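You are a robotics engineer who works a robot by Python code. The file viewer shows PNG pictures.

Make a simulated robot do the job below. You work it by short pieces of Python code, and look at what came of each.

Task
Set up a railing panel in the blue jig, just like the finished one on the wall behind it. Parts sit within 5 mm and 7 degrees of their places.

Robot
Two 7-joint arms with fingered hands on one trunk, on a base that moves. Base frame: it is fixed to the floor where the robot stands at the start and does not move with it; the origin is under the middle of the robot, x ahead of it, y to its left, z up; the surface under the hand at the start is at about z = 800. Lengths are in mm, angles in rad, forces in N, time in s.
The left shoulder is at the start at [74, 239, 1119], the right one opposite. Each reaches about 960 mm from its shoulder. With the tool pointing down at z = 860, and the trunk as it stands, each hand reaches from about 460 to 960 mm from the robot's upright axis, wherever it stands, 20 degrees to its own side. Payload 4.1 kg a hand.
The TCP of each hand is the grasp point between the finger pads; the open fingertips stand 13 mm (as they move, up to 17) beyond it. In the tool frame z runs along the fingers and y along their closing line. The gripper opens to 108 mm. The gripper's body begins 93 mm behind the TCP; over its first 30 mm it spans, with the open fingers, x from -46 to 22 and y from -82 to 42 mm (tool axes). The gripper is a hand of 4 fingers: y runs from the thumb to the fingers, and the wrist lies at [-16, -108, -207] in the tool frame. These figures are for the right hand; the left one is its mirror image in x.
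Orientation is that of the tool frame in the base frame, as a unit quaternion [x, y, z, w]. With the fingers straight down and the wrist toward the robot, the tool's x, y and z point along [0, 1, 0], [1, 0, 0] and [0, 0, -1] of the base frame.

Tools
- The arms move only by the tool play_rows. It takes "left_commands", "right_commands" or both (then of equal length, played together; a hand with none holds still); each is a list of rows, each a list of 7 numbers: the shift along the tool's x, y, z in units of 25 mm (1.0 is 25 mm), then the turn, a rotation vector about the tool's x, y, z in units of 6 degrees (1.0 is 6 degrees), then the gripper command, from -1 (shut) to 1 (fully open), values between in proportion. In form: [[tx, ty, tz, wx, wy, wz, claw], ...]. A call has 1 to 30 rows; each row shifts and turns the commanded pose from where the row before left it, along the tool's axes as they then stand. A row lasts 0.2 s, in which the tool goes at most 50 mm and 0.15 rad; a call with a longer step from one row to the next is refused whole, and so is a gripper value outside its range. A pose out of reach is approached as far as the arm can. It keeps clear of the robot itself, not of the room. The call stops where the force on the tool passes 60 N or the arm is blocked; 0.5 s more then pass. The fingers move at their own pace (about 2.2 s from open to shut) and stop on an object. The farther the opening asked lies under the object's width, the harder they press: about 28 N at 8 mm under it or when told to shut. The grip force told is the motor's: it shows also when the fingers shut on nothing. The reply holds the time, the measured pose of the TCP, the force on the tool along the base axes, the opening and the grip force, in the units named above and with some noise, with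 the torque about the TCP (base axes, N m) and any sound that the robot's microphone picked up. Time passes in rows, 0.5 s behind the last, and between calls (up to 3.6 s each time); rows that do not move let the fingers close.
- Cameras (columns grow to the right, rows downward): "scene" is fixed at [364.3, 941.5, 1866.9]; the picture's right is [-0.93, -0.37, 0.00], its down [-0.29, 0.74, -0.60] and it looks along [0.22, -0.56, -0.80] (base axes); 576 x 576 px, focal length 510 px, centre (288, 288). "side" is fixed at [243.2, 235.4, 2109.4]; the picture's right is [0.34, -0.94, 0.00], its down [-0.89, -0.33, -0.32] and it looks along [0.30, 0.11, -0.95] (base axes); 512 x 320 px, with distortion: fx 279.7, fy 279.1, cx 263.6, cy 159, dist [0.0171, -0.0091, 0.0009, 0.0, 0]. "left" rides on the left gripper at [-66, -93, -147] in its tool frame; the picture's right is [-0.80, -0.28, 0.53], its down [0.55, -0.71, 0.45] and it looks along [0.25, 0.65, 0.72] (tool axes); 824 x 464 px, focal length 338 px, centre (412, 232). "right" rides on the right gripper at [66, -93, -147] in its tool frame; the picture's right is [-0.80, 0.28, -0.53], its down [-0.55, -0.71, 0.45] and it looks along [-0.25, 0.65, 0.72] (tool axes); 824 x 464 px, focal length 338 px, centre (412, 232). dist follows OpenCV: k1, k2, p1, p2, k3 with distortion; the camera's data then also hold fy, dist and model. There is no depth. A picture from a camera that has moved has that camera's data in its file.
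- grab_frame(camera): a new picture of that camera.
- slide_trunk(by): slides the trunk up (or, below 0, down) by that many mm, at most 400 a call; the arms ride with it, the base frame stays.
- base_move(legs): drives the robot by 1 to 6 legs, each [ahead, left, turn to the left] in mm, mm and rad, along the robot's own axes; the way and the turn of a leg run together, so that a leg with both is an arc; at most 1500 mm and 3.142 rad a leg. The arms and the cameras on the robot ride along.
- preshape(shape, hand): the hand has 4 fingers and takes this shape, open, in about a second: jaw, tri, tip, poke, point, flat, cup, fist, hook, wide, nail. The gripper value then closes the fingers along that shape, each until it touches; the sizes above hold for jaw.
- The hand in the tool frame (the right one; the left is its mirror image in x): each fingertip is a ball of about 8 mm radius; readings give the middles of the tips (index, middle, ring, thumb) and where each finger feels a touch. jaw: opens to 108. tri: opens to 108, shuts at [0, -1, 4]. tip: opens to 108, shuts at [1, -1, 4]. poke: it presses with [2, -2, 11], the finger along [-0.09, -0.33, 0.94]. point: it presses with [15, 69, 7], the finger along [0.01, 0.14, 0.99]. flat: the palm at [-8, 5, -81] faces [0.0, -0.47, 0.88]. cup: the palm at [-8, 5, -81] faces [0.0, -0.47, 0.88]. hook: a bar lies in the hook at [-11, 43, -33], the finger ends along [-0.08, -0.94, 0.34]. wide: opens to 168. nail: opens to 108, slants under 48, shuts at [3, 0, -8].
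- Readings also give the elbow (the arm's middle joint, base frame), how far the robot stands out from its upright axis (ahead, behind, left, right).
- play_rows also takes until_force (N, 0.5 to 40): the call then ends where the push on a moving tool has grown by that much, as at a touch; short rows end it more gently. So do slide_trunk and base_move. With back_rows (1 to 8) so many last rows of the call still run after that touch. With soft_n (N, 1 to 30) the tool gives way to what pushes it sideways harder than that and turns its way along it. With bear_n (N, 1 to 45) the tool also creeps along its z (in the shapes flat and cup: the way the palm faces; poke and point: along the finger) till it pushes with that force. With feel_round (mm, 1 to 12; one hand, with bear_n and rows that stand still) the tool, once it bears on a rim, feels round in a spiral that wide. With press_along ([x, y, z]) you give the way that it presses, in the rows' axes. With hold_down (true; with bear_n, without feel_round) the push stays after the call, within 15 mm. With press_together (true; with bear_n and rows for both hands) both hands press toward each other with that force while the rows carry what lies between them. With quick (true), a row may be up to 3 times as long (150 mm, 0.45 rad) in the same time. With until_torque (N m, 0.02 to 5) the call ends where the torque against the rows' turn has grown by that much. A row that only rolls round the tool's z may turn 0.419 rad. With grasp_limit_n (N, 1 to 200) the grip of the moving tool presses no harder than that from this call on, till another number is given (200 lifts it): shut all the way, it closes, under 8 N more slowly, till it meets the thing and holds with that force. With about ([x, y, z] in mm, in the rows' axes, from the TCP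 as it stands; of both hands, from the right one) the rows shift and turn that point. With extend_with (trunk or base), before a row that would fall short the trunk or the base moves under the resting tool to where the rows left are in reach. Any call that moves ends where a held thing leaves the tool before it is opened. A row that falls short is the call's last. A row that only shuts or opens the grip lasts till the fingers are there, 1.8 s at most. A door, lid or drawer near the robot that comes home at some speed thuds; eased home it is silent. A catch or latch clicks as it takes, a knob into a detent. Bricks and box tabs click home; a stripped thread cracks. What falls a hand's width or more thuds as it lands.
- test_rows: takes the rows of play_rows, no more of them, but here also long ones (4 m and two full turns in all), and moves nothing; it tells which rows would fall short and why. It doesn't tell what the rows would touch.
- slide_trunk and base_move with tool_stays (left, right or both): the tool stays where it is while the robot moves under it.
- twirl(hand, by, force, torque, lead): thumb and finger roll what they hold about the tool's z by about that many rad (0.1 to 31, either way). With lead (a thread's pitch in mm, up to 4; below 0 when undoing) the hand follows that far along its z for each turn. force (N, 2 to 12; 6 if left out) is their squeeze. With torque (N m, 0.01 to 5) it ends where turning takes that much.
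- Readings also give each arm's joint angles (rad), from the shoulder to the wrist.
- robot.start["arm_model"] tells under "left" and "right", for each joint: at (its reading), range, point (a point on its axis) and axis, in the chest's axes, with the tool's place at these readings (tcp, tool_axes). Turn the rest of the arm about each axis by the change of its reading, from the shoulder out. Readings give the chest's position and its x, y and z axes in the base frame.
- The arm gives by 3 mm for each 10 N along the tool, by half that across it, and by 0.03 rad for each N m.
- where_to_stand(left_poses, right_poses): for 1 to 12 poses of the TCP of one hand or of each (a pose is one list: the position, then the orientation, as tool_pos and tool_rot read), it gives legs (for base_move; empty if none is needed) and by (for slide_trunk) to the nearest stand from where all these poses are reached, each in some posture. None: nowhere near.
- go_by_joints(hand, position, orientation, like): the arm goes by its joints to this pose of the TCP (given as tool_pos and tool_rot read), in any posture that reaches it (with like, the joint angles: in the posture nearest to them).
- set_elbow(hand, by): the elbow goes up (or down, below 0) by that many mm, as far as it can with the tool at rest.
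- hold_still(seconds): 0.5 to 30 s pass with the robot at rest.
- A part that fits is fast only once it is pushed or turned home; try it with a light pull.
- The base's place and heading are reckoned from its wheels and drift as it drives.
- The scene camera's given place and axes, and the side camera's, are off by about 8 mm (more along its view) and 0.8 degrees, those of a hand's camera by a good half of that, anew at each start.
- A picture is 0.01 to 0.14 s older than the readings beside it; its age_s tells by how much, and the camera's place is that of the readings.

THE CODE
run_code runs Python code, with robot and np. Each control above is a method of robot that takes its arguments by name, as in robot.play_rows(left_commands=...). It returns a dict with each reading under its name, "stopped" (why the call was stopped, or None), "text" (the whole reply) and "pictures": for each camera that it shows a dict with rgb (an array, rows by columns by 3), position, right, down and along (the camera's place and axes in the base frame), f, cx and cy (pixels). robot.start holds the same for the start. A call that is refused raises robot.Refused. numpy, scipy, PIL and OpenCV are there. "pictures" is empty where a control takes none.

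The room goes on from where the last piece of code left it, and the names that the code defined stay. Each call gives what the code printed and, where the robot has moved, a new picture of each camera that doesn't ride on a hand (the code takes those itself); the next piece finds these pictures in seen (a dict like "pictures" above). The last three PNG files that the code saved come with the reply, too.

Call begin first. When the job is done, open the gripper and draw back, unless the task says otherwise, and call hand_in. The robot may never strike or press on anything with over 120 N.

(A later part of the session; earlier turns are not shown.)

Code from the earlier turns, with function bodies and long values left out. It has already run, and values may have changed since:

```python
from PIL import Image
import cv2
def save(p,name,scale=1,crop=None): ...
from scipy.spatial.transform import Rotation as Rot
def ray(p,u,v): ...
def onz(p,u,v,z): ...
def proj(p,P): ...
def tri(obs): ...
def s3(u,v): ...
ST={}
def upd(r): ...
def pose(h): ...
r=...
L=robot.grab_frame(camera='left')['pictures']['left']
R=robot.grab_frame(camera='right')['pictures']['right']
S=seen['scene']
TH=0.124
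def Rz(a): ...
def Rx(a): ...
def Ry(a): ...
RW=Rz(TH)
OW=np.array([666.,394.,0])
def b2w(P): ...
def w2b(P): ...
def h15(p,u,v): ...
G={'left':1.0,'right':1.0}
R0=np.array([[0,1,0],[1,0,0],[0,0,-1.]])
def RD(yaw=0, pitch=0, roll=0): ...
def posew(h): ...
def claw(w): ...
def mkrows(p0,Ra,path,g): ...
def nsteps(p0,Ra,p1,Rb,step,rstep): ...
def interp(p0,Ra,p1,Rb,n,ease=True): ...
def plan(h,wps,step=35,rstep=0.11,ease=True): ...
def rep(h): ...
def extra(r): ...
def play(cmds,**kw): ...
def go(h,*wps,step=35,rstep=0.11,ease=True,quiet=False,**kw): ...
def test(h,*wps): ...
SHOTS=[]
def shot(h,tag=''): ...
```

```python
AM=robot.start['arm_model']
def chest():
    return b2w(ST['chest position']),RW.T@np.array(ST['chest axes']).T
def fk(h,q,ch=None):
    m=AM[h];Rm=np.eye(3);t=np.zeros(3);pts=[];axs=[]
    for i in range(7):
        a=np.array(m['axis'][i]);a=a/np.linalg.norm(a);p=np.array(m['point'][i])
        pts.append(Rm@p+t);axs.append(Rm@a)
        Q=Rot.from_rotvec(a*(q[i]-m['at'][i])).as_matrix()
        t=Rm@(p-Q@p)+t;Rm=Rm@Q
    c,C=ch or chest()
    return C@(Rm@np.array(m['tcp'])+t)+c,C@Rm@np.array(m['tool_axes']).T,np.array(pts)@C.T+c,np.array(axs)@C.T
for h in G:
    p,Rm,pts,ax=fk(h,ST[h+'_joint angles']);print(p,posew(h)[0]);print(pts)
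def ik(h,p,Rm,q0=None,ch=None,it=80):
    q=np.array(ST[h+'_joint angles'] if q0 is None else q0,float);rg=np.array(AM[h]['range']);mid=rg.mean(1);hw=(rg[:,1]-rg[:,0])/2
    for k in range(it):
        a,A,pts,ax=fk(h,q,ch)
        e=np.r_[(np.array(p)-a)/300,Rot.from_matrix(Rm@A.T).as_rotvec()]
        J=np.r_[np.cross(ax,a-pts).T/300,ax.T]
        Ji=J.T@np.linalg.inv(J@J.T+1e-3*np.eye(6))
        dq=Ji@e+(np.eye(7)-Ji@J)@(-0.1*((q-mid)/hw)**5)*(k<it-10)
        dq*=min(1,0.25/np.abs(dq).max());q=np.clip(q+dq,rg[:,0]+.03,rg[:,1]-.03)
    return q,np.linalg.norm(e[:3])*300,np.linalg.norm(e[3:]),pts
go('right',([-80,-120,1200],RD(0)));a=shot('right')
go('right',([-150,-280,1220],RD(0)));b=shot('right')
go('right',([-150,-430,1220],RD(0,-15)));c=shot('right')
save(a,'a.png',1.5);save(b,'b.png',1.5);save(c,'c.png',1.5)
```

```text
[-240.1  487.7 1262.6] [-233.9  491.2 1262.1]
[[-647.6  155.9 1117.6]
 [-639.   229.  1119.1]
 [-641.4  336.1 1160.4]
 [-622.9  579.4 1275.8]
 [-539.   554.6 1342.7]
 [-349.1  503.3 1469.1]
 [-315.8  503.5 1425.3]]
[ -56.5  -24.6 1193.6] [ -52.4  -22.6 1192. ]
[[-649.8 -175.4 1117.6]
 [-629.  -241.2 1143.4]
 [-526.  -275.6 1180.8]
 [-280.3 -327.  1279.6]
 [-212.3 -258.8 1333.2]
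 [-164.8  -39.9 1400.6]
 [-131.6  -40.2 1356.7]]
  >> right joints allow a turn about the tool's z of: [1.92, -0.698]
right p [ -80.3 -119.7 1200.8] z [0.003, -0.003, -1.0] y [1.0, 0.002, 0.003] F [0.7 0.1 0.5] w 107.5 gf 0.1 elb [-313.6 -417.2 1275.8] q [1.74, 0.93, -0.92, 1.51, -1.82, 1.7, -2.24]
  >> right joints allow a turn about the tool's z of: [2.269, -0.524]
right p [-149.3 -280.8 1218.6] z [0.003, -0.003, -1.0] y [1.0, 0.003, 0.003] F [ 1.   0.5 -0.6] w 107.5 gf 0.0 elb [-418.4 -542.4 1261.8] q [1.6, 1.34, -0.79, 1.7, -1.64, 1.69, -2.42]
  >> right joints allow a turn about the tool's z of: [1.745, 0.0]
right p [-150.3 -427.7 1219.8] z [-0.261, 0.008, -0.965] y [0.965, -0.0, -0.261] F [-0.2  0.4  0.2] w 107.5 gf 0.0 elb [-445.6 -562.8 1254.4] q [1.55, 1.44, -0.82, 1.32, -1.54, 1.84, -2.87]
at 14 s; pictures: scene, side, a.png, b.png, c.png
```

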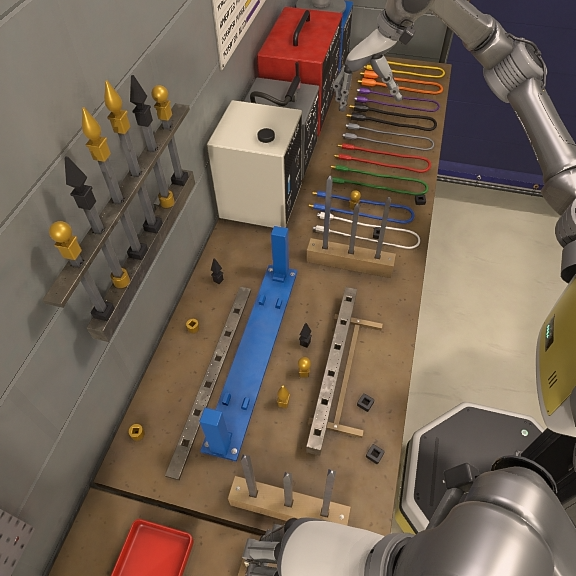

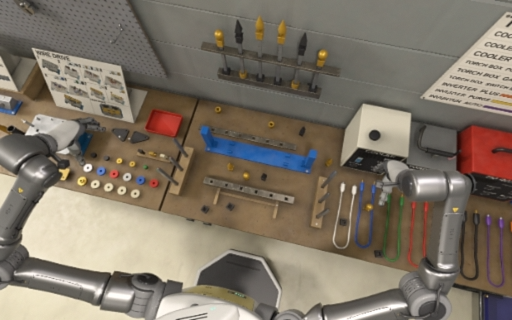

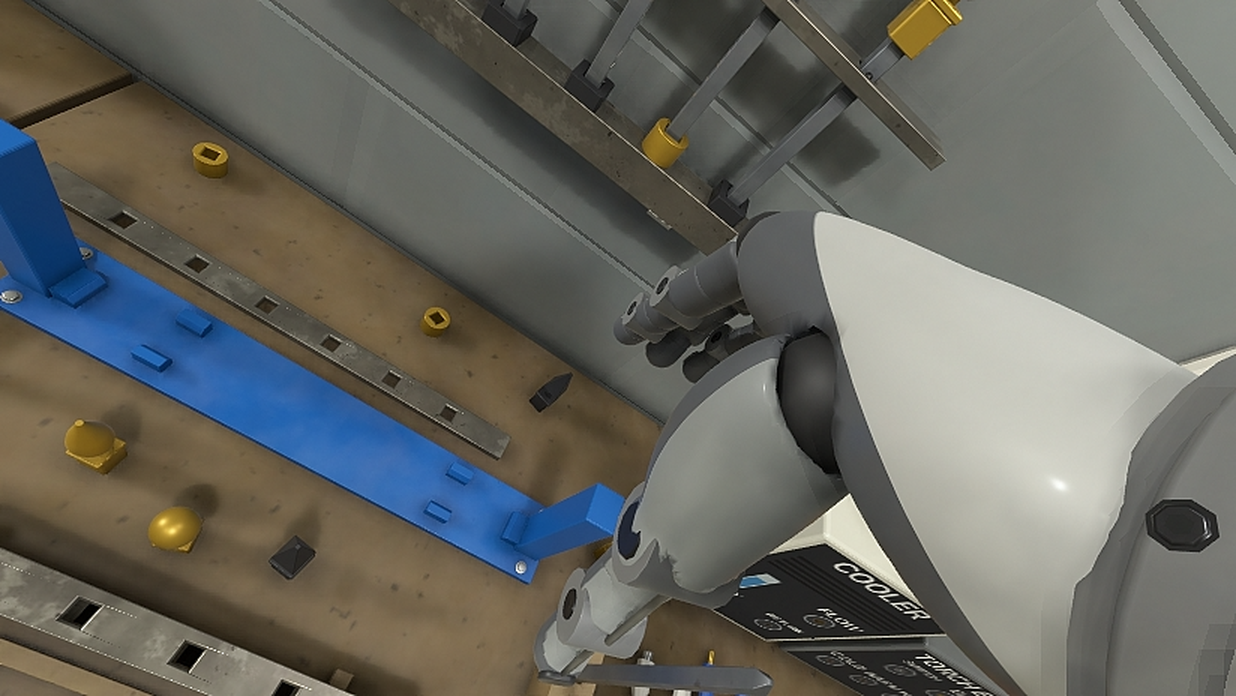

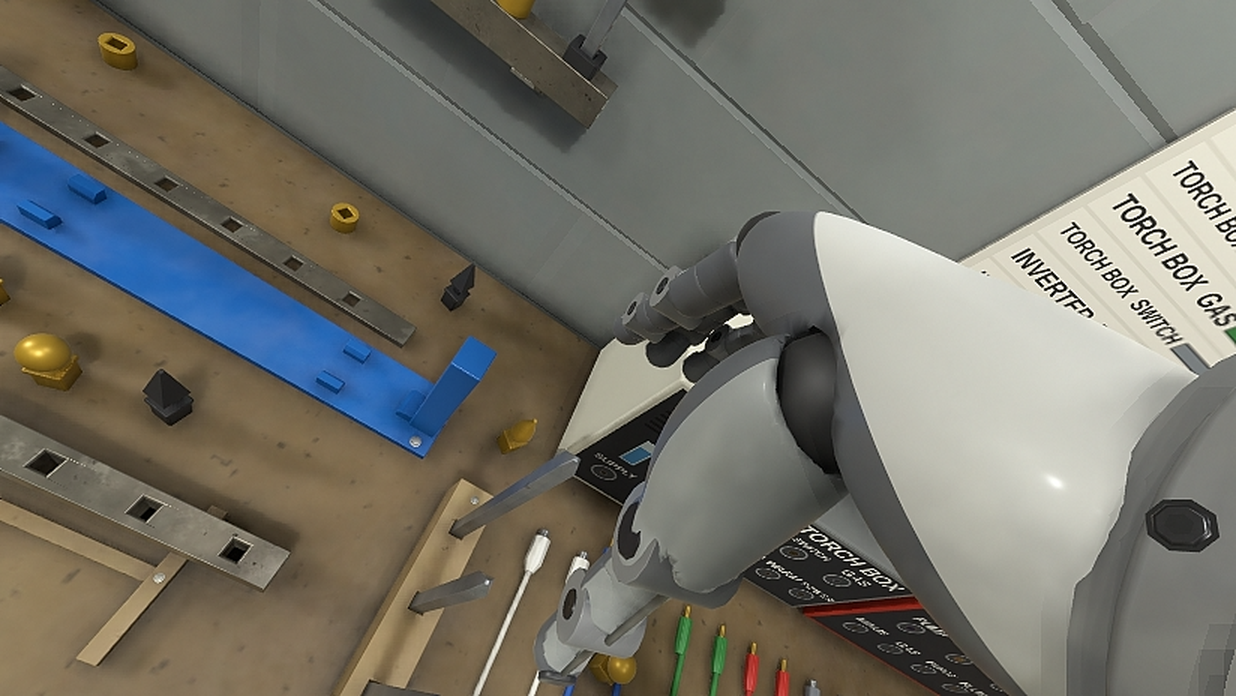

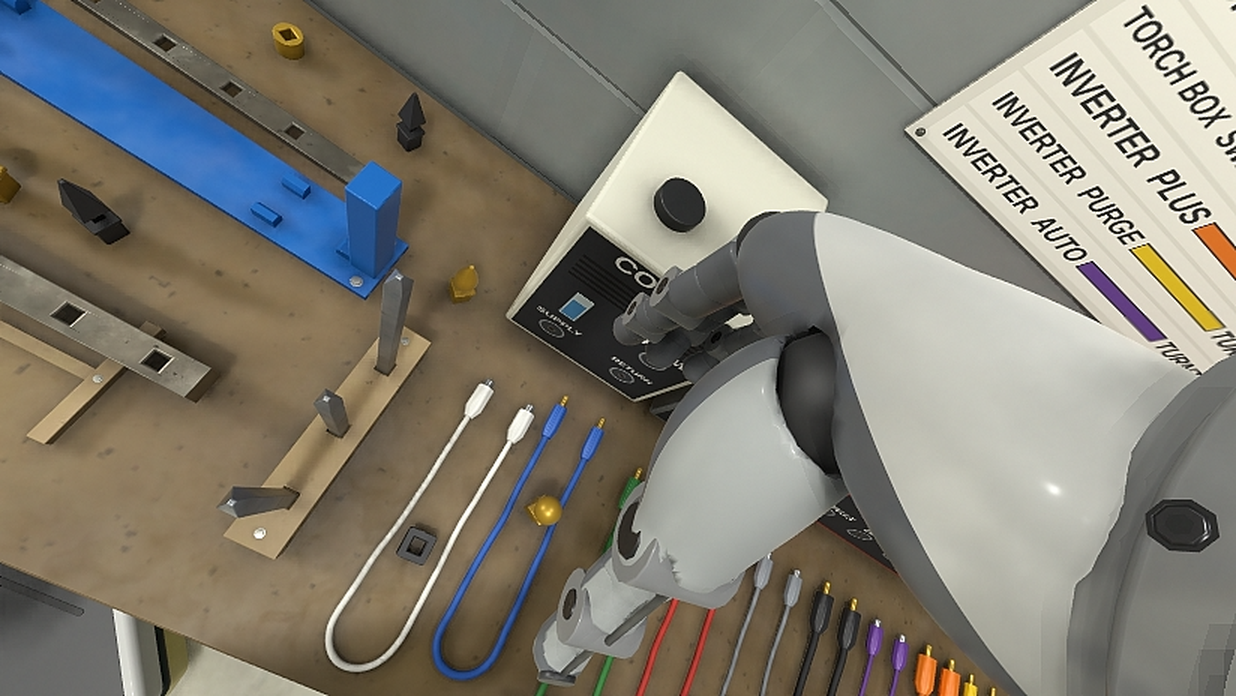

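```python
r=upd(robot.slide_trunk(by=150));rep('right');rep('left')
views=[([-220,-560,1250],RD(20,-15)),([-260,-300,1250],RD(15,-20)),([-200,-100,1150],RD(0,-20)),([-120,-60,1080],RD(10,-25)),([-40,-120,1100],RD(40,-20)),([0,-60,1100],RD(70,-10)),([-60,60,1110],RD(45,-20)),([-100,20,1150],RD(20,10)),([-150,-100,1180],RD(0,25))]
for v in views:
    q,e1,e2,pts=ik('right',*v);print(np.round(q,2).tolist(),round(e1,1),round(e2,3),pts[3],pts[5])
test('right',*views)
```

```text
right p [-148.9 -428.6 1369.6] z [-0.261, 0.008, -0.965] y [0.965, -0.002, -0.261] F [-0.5  0.3  0.1] w 107.5 gf 0.0 elb [-445.7 -562.9 1404.9] q [1.55, 1.44, -0.82, 1.32, -1.54, 1.84, -2.87]
left p [-233.9  488.6 1411.1] z [0.0, 0.0, -1.0] y [1.0, 0.002, 0.0] F [-0.9 -0.6 -0.3] w 107.5 gf 0.1 elb [-620.9  580.2 1427.9] q [0.39, 1.95, 0.31, 1.87, 1.87, -1.5, 0.5]
[0.66, 1.55, -0.09, 1.37, -1.5, 1.74, -2.97] 20.6 0.496 [-540.2 -620.3 1306.7] [-257.9 -594.4 1479.4]
[1.55, 1.54, -1.07, 1.95, -1.32, 1.55, -2.61] 0.0 0.0 [-480.7 -580.8 1403.8] [-285.6 -323.6 1481.5]
[1.77, 0.98, -1.46, 1.85, -1.53, 1.37, -1.9] 0.0 0.0 [-319.4 -433.6 1420.8] [-230.9 -116.2 1381.5]
[1.63, 0.76, -1.46, 1.47, -1.54, 1.32, -2.27] 0.0 0.0 [-271.8 -373.7 1355.6] [-127.6  -77.8 1313.3]
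[1.49, 0.78, -1.24, 1.22, -1.53, 1.32, -2.97] 5.6 0.136 [-275.9 -397.3 1314.3] [ -53.  -152.1 1331.6]
[1.39, 0.54, -0.93, 0.89, -1.55, 1.37, -2.97] 34.8 0.838 [-253.5 -327.3 1259.6] [   4.1 -128.9 1326.4]
[1.64, 0.43, -1.31, 1.02, -1.5, 1.31, -2.97] 1.6 0.039 [-245.8 -254.8 1331. ] [ -70.4   26.8 1341.5]
[1.78, 0.77, -1.45, 1.8, -2.05, 1.08, -1.89] 0.0 0.0 [-282.5 -363.1 1411.2] [-228.4  -43.9 1335. ]
[1.89, 0.98, -1.53, 2.27, -2.32, 1.46, -1.32] 0.0 0.0 [-329.  -421.1 1457.1] [-335.5 -116.2 1321.8]
right hand would fall short: row 1, 2, 5, 6, 7 (row 1: joint 7 at its end (1 is at the shoulder); short by 138.0 mm and 0.262 rad; another posture of the arm reaches the last pose; with extend_with the robot looks for a place from which the rows are in reach)
right fingertips at the last pose, as now bent (base frame): [[583.0, 292.0, 1202.0], [587.0, 273.0, 1202.0], [587.0, 255.0, 1206.0], [475.0, 262.0, 1152.0]]
at 16 s; pictures: scene, side
```

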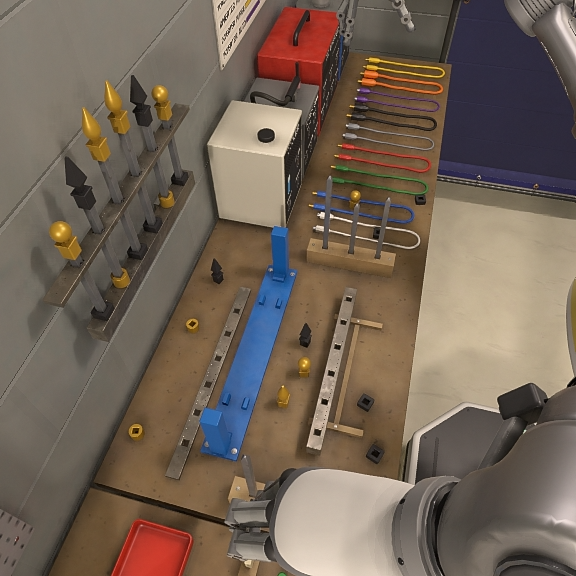

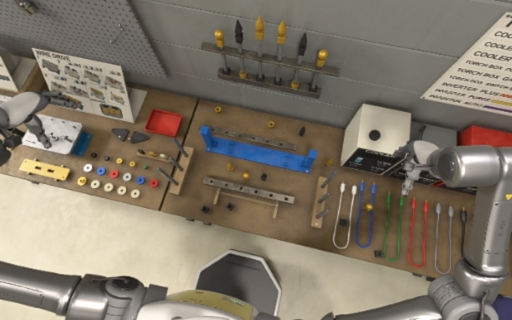

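```python
def quatb(Rw): return Rot.from_matrix(RW@Rw).as_quat().tolist()
tp=[-200,-400,1400];tR=RD(0,0)
q,e1,e2,pts=ik('right',tp,tR,q0=[1.55,1.44,-0.82,1.32,1.6,-1.84,0.27]);print(np.round(q,2).tolist(),e1,e2)
for v in views:
    q2,e1,e2,pts=ik('right',*v,q0=q);print(np.round(q2,2).tolist(),round(e1,1),round(e2,3),pts[3],pts[5])
try:
    r=upd(robot.go_by_joints(hand='right',position=w2b(tp).tolist(),orientation=quatb(tR),like=q.tolist()));extra(r);print(r['stopped']);rep('right')
except robot.Refused as e: print(e)
```

```text
[1.7, 1.7, -0.94, 2.07, 1.73, -1.55, 0.82] 1.2710574864626038e-13 5.226044159301509e-16
[1.38, 1.86, -1.1, 1.83, 1.94, -1.37, -0.01] 0.0 0.0 [-597.9 -609.5 1406.1] [-262.3 -592.7 1478. ]
[1.69, 1.61, -1.15, 2.34, 1.88, -1.46, 0.88] 0.0 0.0 [-504.3 -582.7 1424.9] [-285.5 -323.6 1481.5]
[1.77, 1.02, -1.46, 2.26, 1.54, -1.37, 1.62] 0.0 0.0 [-326.7 -444.  1422.4] [-230.8 -116.2 1381.5]
[1.62, 0.79, -1.46, 1.89, 1.5, -1.33, 1.27] 0.0 0.0 [-276.1 -385.3 1354.9] [-127.5  -77.8 1313.3]
[1.53, 0.83, -1.32, 1.65, 1.55, -1.27, 0.45] 0.0 0.0 [-282.6 -408.6 1330.8] [ -53.1 -152.2 1331.5]
[1.46, 0.67, -1.15, 1.42, 1.66, -1.22, -0.21] 0.0 0.0 [-262.1 -362.9 1293.7] [  -8.8 -131.9 1322.6]
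[1.65, 0.47, -1.33, 1.46, 1.55, -1.28, 0.55] 0.0 0.0 [-247.2 -268.3 1338.1] [ -70.3   26.7 1341.5]
[1.55, 0.76, -1.38, 2.13, 0.8, -1.3, 1.49] 0.0 0.0 [-271.6 -383.4 1328.9] [-228.3  -43.9 1335.1]
[1.54, 0.98, -1.49, 2.48, 0.5, -1.69, 1.9] 12.0 0.029 [-311.4 -455.5 1345.8] [-325.9 -115.8 1322. ]
None
right p [-200.8 -400.6 1400.1] z [0.001, -0.004, -1.0] y [1.0, -0.002, 0.001] F [ 0.4 -0.5 -0.1] w 107.5 gf 0.0 elb [-547.1 -591.4 1428.1] q [1.67, 1.71, -0.9, 2.07, 1.74, -1.56, 0.82]
at 22 s; pictures: scene, side
```

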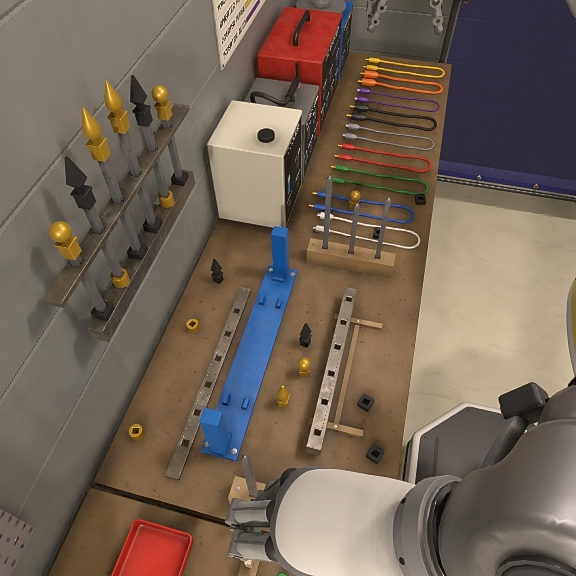

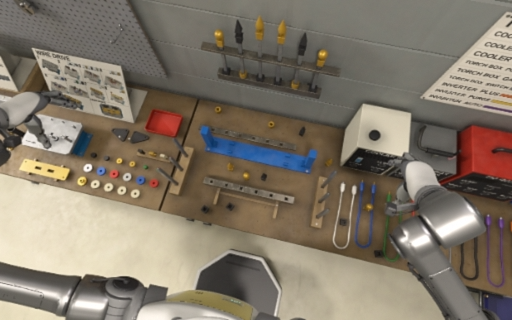

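```python
def still(h,n=2):
    return play({h:[[0,0,0,0,0,0,G[h]]]*n})
_extra=extra
def extra(r):
    known=('time_s','left_','right_','trunk tr','robot x','stands out','chest ','left joints allow','right joints allow')
    ls=[l for l in r['text'].split('\n') if l and (not l.startswith(known) or 'touch' in l or 'mean' in l)]
    if ls: print('  >>',' | '.join(ls))
ids=[]
for v in views[:8]:
    go('right',v);still('right');ids.append(shot('right')['id'])
def sheet(ids,name,cols=2,scale=1.0):
    ims=[np.array(Image.fromarray(SHOTS[i]['rgb']).resize((int(824*scale),int(464*scale)),Image.LANCZOS)) for i in ids]
    ims=[cv2.putText(im.copy(),str(i),(5,25),0,0.8,(255,0,0),2) for im,i in zip(ims,ids)]
    while len(ims)%cols: ims.append(ims[0]*0)
    Image.fromarray(np.vstack([np.hstack(ims[i:i+cols]) for i in range(0,len(ims),cols)])).save(name)
sheet(ids[:4],'a.png');sheet(ids[4:],'b.png')
```

```text
right p [-218.8 -557.4 1248.3] z [-0.245, -0.079, -0.966] y [0.906, 0.336, -0.257] F [-0.8 -0.1  0.7] w 107.5 gf 0.1 elb [-601.5 -605.8 1404. ] q [1.34, 1.87, -1.05, 1.83, 1.96, -1.37, -0.02]
  >> left_mean force: [-0.03, 0.11, -0.25] | right_mean force: [-0.18, 0.14, 0.11]
right p [-261.2 -299.8 1249.3] z [-0.324, -0.097, -0.941] y [0.909, 0.243, -0.338] F [ 0.3 -0.7  0. ] w 107.5 gf 0.0 elb [-501.4 -586.3 1409.9] q [1.57, 1.6, -0.99, 2.35, 1.88, -1.51, 0.89]
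  >> left_mean force: [-0.41, -0.08, -0.05] | right_mean force: [-0.16, -0.1, -0.11]
right p [-198.4 -101.3 1149.6] z [-0.349, 0.002, -0.937] y [0.937, -0.001, -0.349] F [-0.3  0.1  0.6] w 107.5 gf 0.0 elb [-313.3 -453.1 1365.6] q [1.57, 0.99, -1.2, 2.27, 1.5, -1.56, 1.61]
  >> left_mean force: [0.04, 0.01, -0.02] | right_mean force: [-0.43, 0.01, -0.23]
right p [-121.4  -59.6 1081.1] z [-0.416, -0.076, -0.906] y [0.893, 0.154, -0.422] F [-0.1 -0.4  1.9] w 107.5 gf 0.0 elb [-273.7 -393.5 1315.4] q [1.49, 0.77, -1.28, 1.91, 1.43, -1.47, 1.27]
  >> left_mean force: [0.34, 0.34, 0.19] | right_mean force: [-0.08, 0.09, -0.22]
right p [ -38.5 -120.5 1100.2] z [-0.259, -0.216, -0.941] y [0.721, 0.606, -0.337] F [ 0.8  0.1 -0.7] w 107.5 gf 0.2 elb [-284.3 -415.4 1316.1] q [1.48, 0.83, -1.24, 1.68, 1.52, -1.32, 0.45]
  >> left_mean force: [0.21, 0.36, -0.21] | right_mean force: [0.38, -0.01, -0.08]
right p [   0.9  -60.7 1098.9] z [-0.061, -0.162, -0.985] y [0.335, 0.926, -0.173] F [ 0.7 -0.1 -0.2] w 107.5 gf 0.1 elb [-266.5 -371.2 1293.2] q [1.44, 0.69, -1.12, 1.44, 1.65, -1.23, -0.2]
  >> left_mean force: [-0.07, -0.19, -0.08] | right_mean force: [-0.12, -0.13, -0.17]
right p [ -60.9   59.3 1110.4] z [-0.243, -0.245, -0.939] y [0.667, 0.66, -0.345] F [-0.9  0.  -0.3] w 107.5 gf 0.0 elb [-244.9 -276.2 1327.8] q [1.62, 0.48, -1.27, 1.5, 1.5, -1.34, 0.57]
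  >> left_mean force: [-0.07, -0.08, 0.11] | right_mean force: [0.16, 0.44, 0.13]
right p [ -99.5   19.5 1149.7] z [0.16, 0.066, -0.985] y [0.925, 0.338, 0.173] F [ 0.2 -0.1  0.5] w 107.5 gf 0.0 elb [-272.4 -387.8 1302.5] q [1.47, 0.75, -1.28, 2.15, 0.78, -1.36, 1.44]
  >> left_mean force: [-0.14, 0.1, -0.23] | right_mean force: [-0.3, 0.0, 0.41]
at 43 s; pictures: scene, side, a.png, b.png
```

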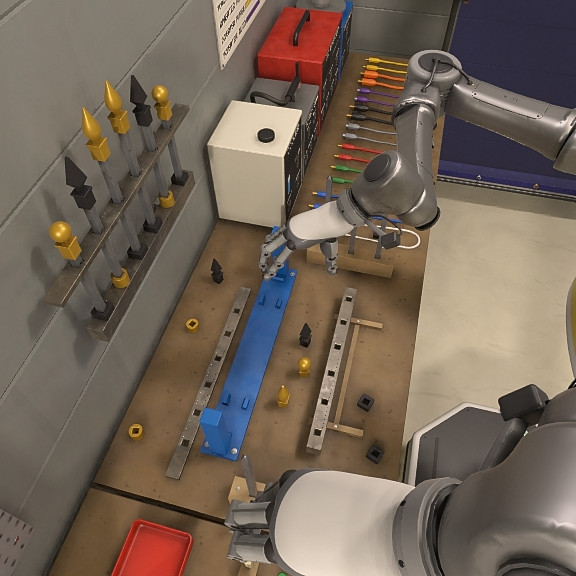

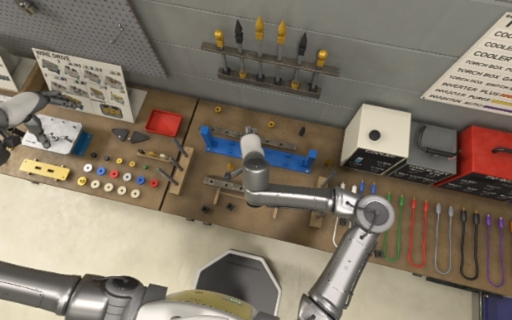

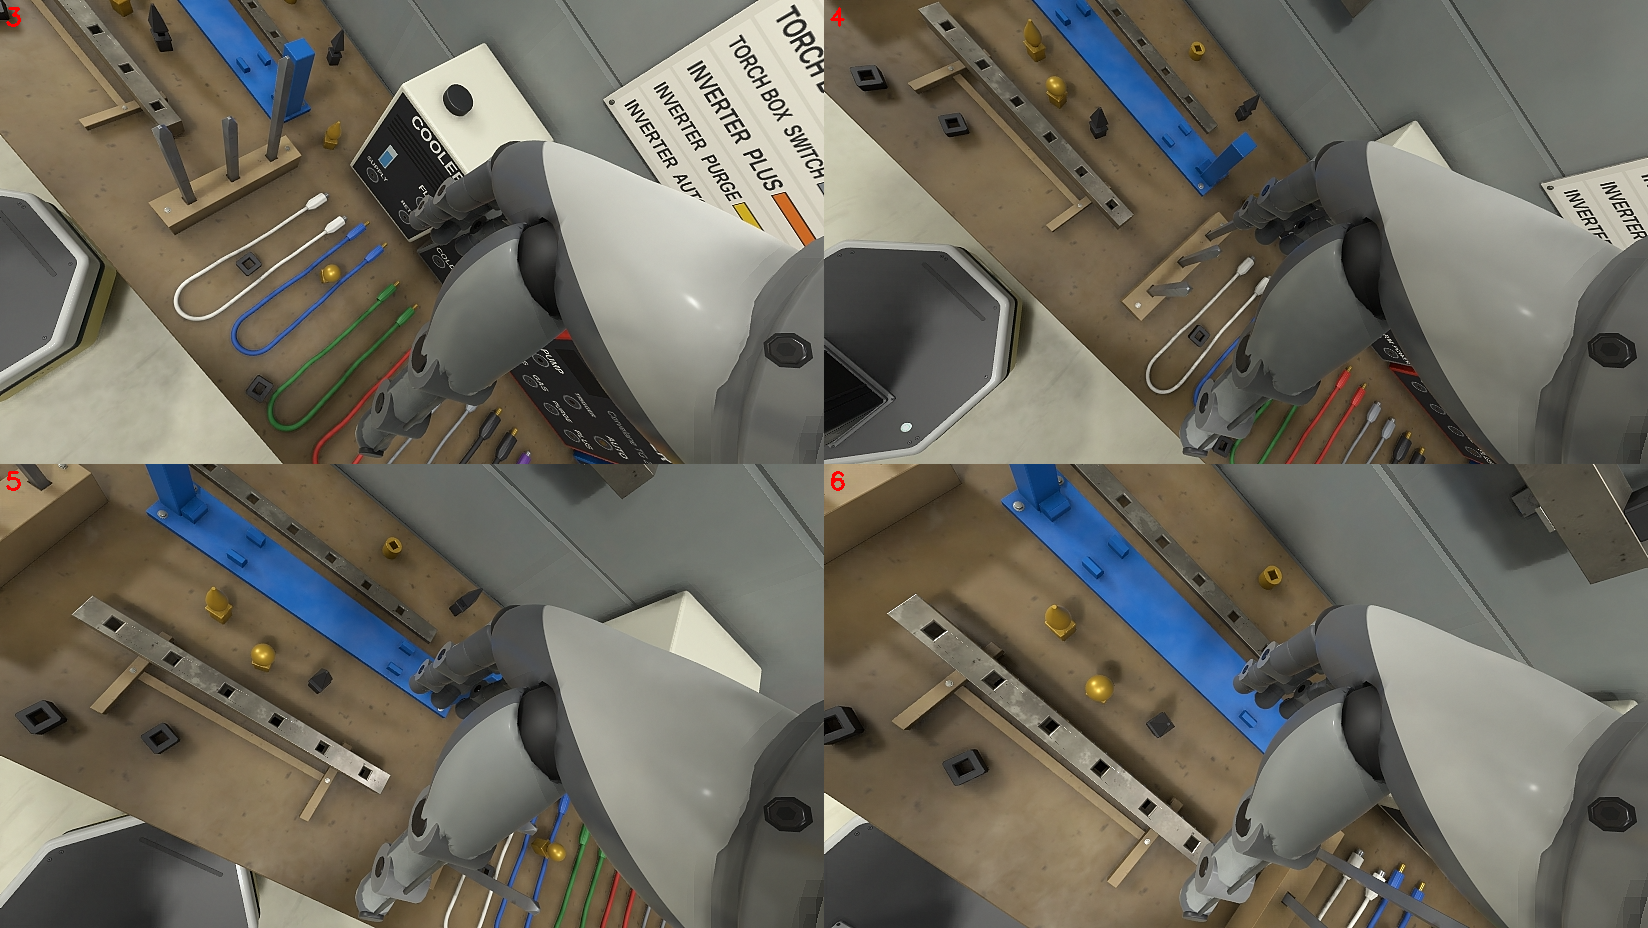

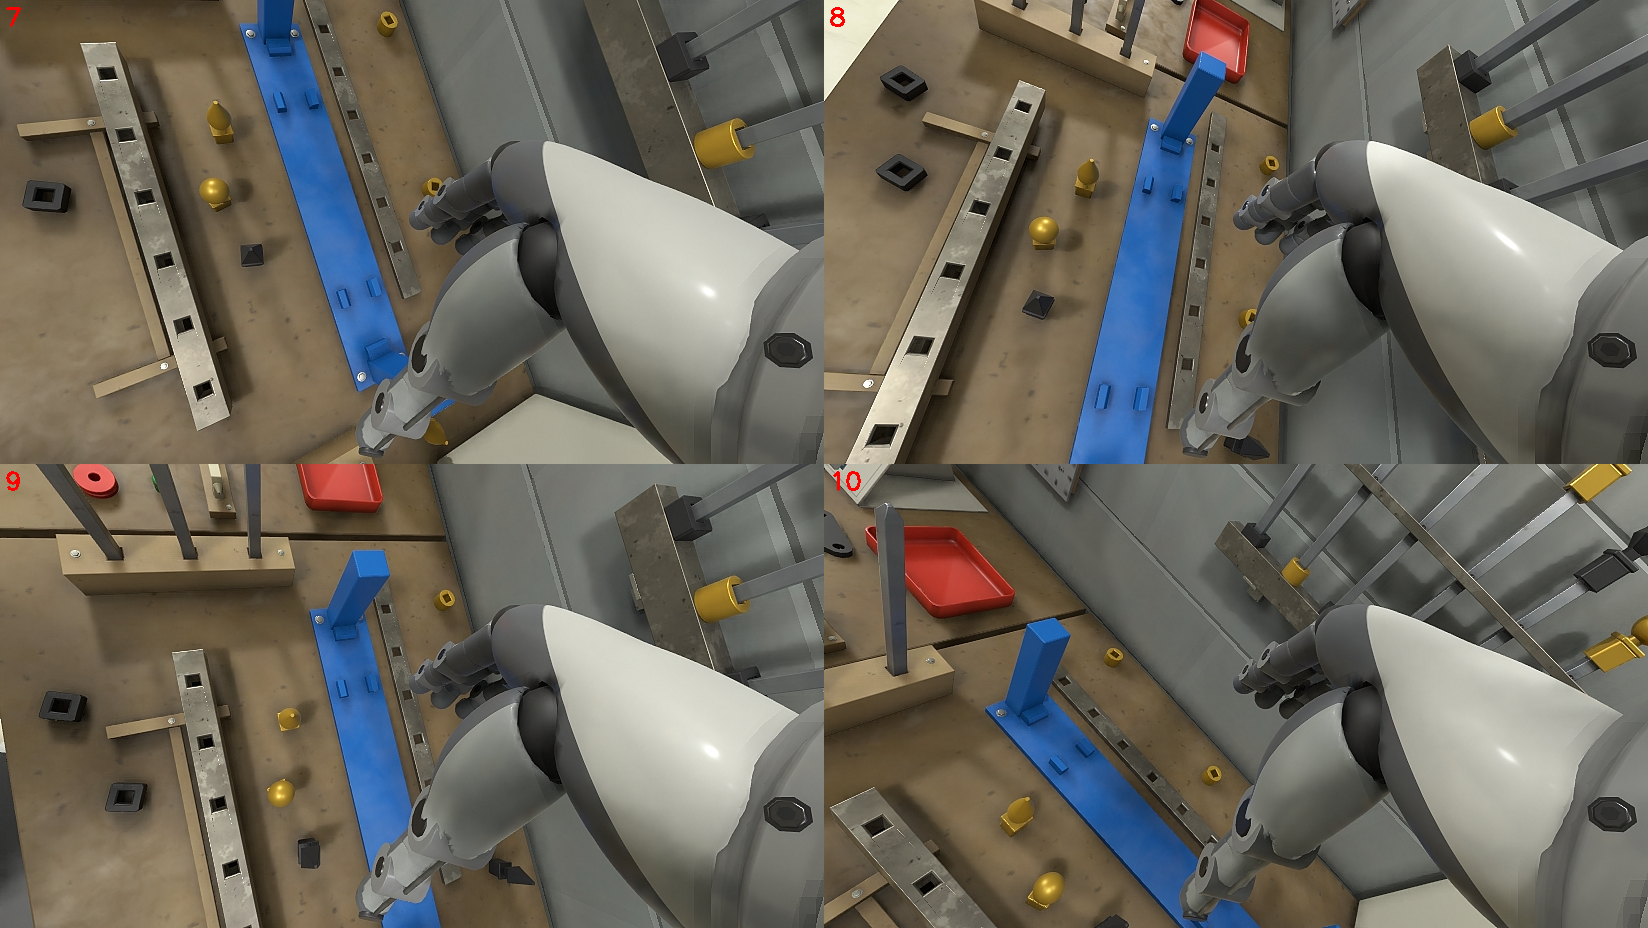

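```python
def extra(r,mean=False):
    known=('time_s','left_','right_','trunk tr','robot x','stands out','chest ','left joints allow','right joints allow')
    ls=[l for l in r['text'].split('\n') if l and (not l.startswith(known) or 'touch' in l)]
    if ls: print('  >>',' | '.join(ls))
go('right',([-100,-50,1270],RD(10)),([-180,-400,1300],RD(20)))
lviews=[([-220,400,1270],RD(-10,-15)),([-240,230,1250],RD(-15,-20)),([-200,100,1190],RD(0,-20)),([-120,60,1100],RD(-10,-25)),([-30,120,1110],RD(-40,-20)),([10,60,1100],RD(-70,-10)),([-60,-60,1110],RD(-45,-20)),([-100,-20,1150],RD(-20,10))]
test('left',*lviews)
ids=[]
for v in lviews:
    go('left',v);still('left');ids.append(shot('left')['id'])
sheet(ids[:4],'a.png');sheet(ids[4:],'b.png')
```

```text
right p [-179.3 -401.2 1298.4] z [0.0, -0.003, -1.0] y [0.939, 0.343, -0.001] F [-0.2 -0.1 -0.7] w 107.5 gf 0.1 elb [-570.4 -607.4 1405.6] q [1.36, 1.78, -0.87, 2.13, 1.8, -1.2, 0.43]
left hand would fall short: row 3, 4, 5, 6, 7, 8 (row 3: joint 1, 2 at its end (1 is at the shoulder); short by 47.0 mm and 0.087 rad; another posture of the arm reaches the last pose; with extend_with the robot looks for a place from which the rows are in reach)
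left fingertips at the last pose, as now bent (base frame): [[626.0, 341.0, 1157.0], [631.0, 359.0, 1157.0], [635.0, 377.0, 1161.0], [512.0, 383.0, 1138.0]]
left p [-218.2  401.5 1272.7] z [-0.258, 0.046, -0.965] y [0.95, -0.167, -0.262] F [ 0.  -0.5  0.1] w 107.9 gf 0.0 elb [-598.3  523.4 1510.7] q [-0.13, 2.24, 0.38, 2.02, 2.1, -1.1, 0.42]
left p [-238.5  231.5 1250.2] z [-0.332, 0.093, -0.939] y [0.906, -0.247, -0.345] F [ 0.3 -0.3  0. ] w 107.9 gf 0.0 elb [-532.3  468.1 1546.4] q [-0.48, 2.44, 0.86, 2.18, 2.12, -1.04, 0.76]
  >> left hand out of reach, approached as far as the arm can: row 5 (row 5: joint 1, 2 at its end (1 is at the shoulder); short by 18.0 mm and 0.035 rad)
left p [-212.6  141.9 1206.9] z [-0.339, 0.024, -0.94] y [0.937, -0.081, -0.34] F [ 0.1 -0.4  0. ] w 107.9 gf 0.0 elb [-418.7  457.7 1465.2] q [-1.15, 2.55, 1.56, 2.17, 1.76, -1.29, 1.28]
Traceback (most recent call last):
  File "code10", line 11, in <module>
    go('left',v);still('left');ids.append(shot('left')['id'])
    ~~^^^^^^^^^^
  File "code5", line 51, in go
    if (r['stopped'] or e>8) and 'until_force' not in kw: raise RuntimeError('go stopped/short %s %.1f'%(r['stopped'],e))
                                                          ^^^^^^^^^^^^^^^^^^^^^^^^^^^^^^^^^^^^^^^^^^^^^^^^^^^^^^^^^^^^^^^
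RuntimeError: go stopped/short None 46.9
at 55 s; pictures: scene, side
```

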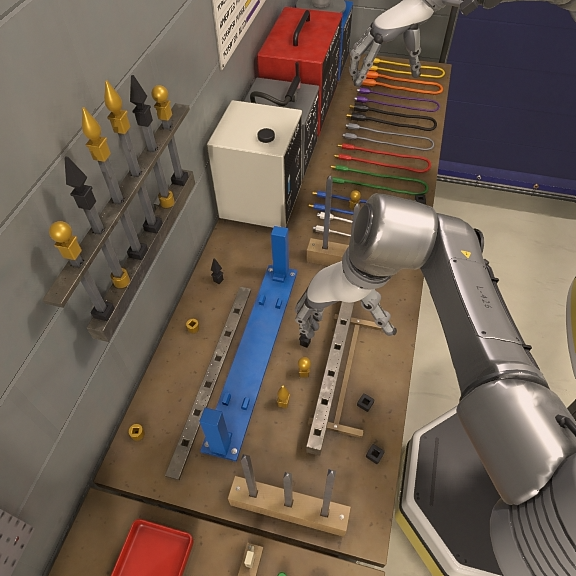

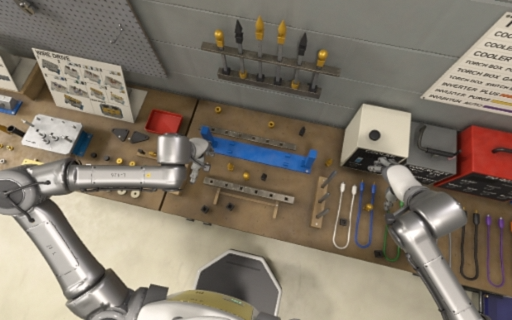

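```python
go('left',([-220,300,1330],RD(-15,-10)),([-200,400,1380],RD(0,0)))
tp=[-200,400,1400];tR=RD(0,0)
q,e1,e2,pts=ik('left',tp,tR,q0=[1.67,1.71,-0.9,2.07,1.74,-1.56,0.82]);print(np.round(q,2).tolist(),e1,e2)
r=upd(robot.go_by_joints(hand='left',position=w2b(tp).tolist(),orientation=quatb(tR),like=q.tolist()));extra(r);print(r['stopped']);rep('left')
test('left',*lviews[1:])
```

```text
left p [-199.8  398.3 1382. ] z [0.002, 0.007, -1.0] y [1.0, 0.005, 0.002] F [-0.3  0.3  0.1] w 107.9 gf 0.1 elb [-589.8  563.5 1445.6] q [-0.7, 2.04, 1.32, 1.98, 1.78, -1.39, 0.74]
[1.73, 1.76, -1.01, 2.04, 1.75, -1.52, 0.75] 2.2737367544323206e-13 1.6617198881329858e-16
None
left p [-199.3  398.8 1400.2] z [-0.002, -0.004, -1.0] y [1.0, -0.002, -0.002] F [-1.  -0.6  0.4] w 107.9 gf 0.2 elb [-562.8  570.3 1428.7] q [1.78, 1.77, -1.04, 2.05, 1.76, -1.52, 0.76]
every row is in reach
left fingertips at the last pose, as now bent (base frame): [[627.0, 342.0, 1155.0], [632.0, 360.0, 1155.0], [635.0, 378.0, 1159.0], [513.0, 384.0, 1136.0]]
at 64 s; pictures: scene, side
```

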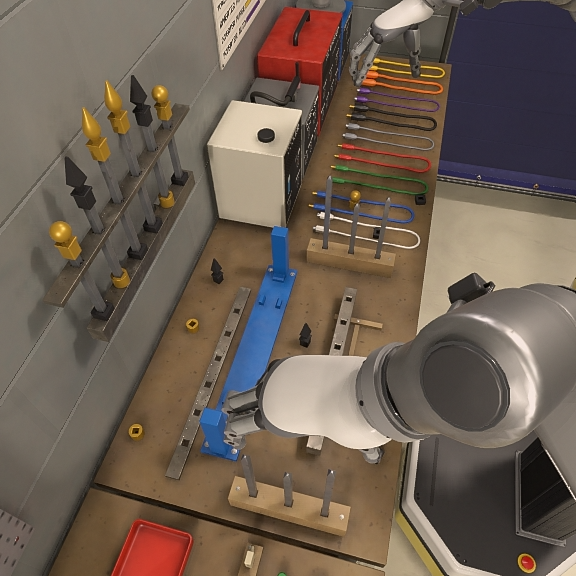

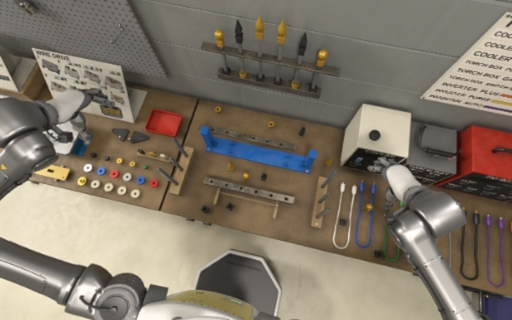

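```python
go('left',([-200,250,1280],RD(-10,-10)))
for v in lviews[2:]+[([-20,200,1120],RD(-30,-20)),([-30,330,1200],RD(-30,-15))]:
    go('left',v);still('left');ids.append(shot('left')['id'])
sheet(ids[:6],'a.png');sheet(ids[6:],'b.png')
```

```text
left p [-198.8  251.  1279.5] z [-0.173, 0.036, -0.984] y [0.97, -0.165, -0.176] F [0.1 0.5 0.1] w 107.9 gf 0.1 elb [-469.6  545.5 1426. ] q [1.7, 1.53, -1.13, 2.3, 1.71, -1.43, 1.03]
left p [-202.   100.2 1190.8] z [-0.339, 0.004, -0.941] y [0.941, -0.007, -0.339] F [-0.3 -0.1 -0.3] w 107.9 gf 0.0 elb [-338.4  446.6 1415.8] q [1.72, 1.1, -1.28, 2.28, 1.63, -1.49, 1.56]
left p [-116.8   60.3 1099.8] z [-0.418, 0.072, -0.906] y [0.892, -0.156, -0.424] F [-0.3 -0.3 -0.5] w 107.9 gf 0.0 elb [-280.7  386.1 1352.2] q [1.58, 0.86, -1.36, 1.94, 1.51, -1.4, 1.25]
left p [ -33.1  118.8 1109.2] z [-0.26, 0.215, -0.941] y [0.721, -0.605, -0.338] F [-0.8  0.2 -0.1] w 107.9 gf 0.0 elb [-288.2  406.5 1340. ] q [1.53, 0.89, -1.31, 1.67, 1.59, -1.27, 0.41]
left p [  10.8   60.9 1100.2] z [-0.054, 0.162, -0.985] y [0.334, -0.927, -0.171] F [-0.6 -0.3 -0.1] w 107.9 gf 0.0 elb [-266.   359.8 1311.1] q [1.49, 0.74, -1.21, 1.43, 1.73, -1.17, -0.25]
left p [ -59.1  -59.2 1110.7] z [-0.245, 0.241, -0.939] y [0.663, -0.665, -0.343] F [-0.3  0.2  0.3] w 107.9 gf 0.0 elb [-248.2  272.3 1342. ] q [1.64, 0.55, -1.33, 1.55, 1.55, -1.28, 0.57]
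left p [-100.3  -21.1 1149.8] z [0.16, -0.056, -0.985] y [0.926, -0.337, 0.17] F [-1.7  0.6 -0.1] w 107.9 gf 0.0 elb [-276.2  382.  1331.7] q [1.54, 0.83, -1.37, 2.19, 0.8, -1.3, 1.49]
left p [ -22.3  201.9 1118.6] z [-0.294, 0.166, -0.941] y [0.814, -0.472, -0.338] F [-0.1  1.5  0.8] w 107.9 gf 0.1 elb [-317.9  446.  1357.9] q [1.54, 1.03, -1.36, 1.66, 1.62, -1.24, 0.45]
left p [ -28.8  328.4 1200.7] z [-0.226, 0.131, -0.965] y [0.835, -0.485, -0.262] F [ 0.3  0.2 -0.5] w 107.9 gf 0.0 elb [-382.5  504.7 1385. ] q [1.57, 1.27, -1.28, 1.62, 1.75, -1.3, 0.18]
at 87 s; pictures: scene, side, a.png, b.png
```

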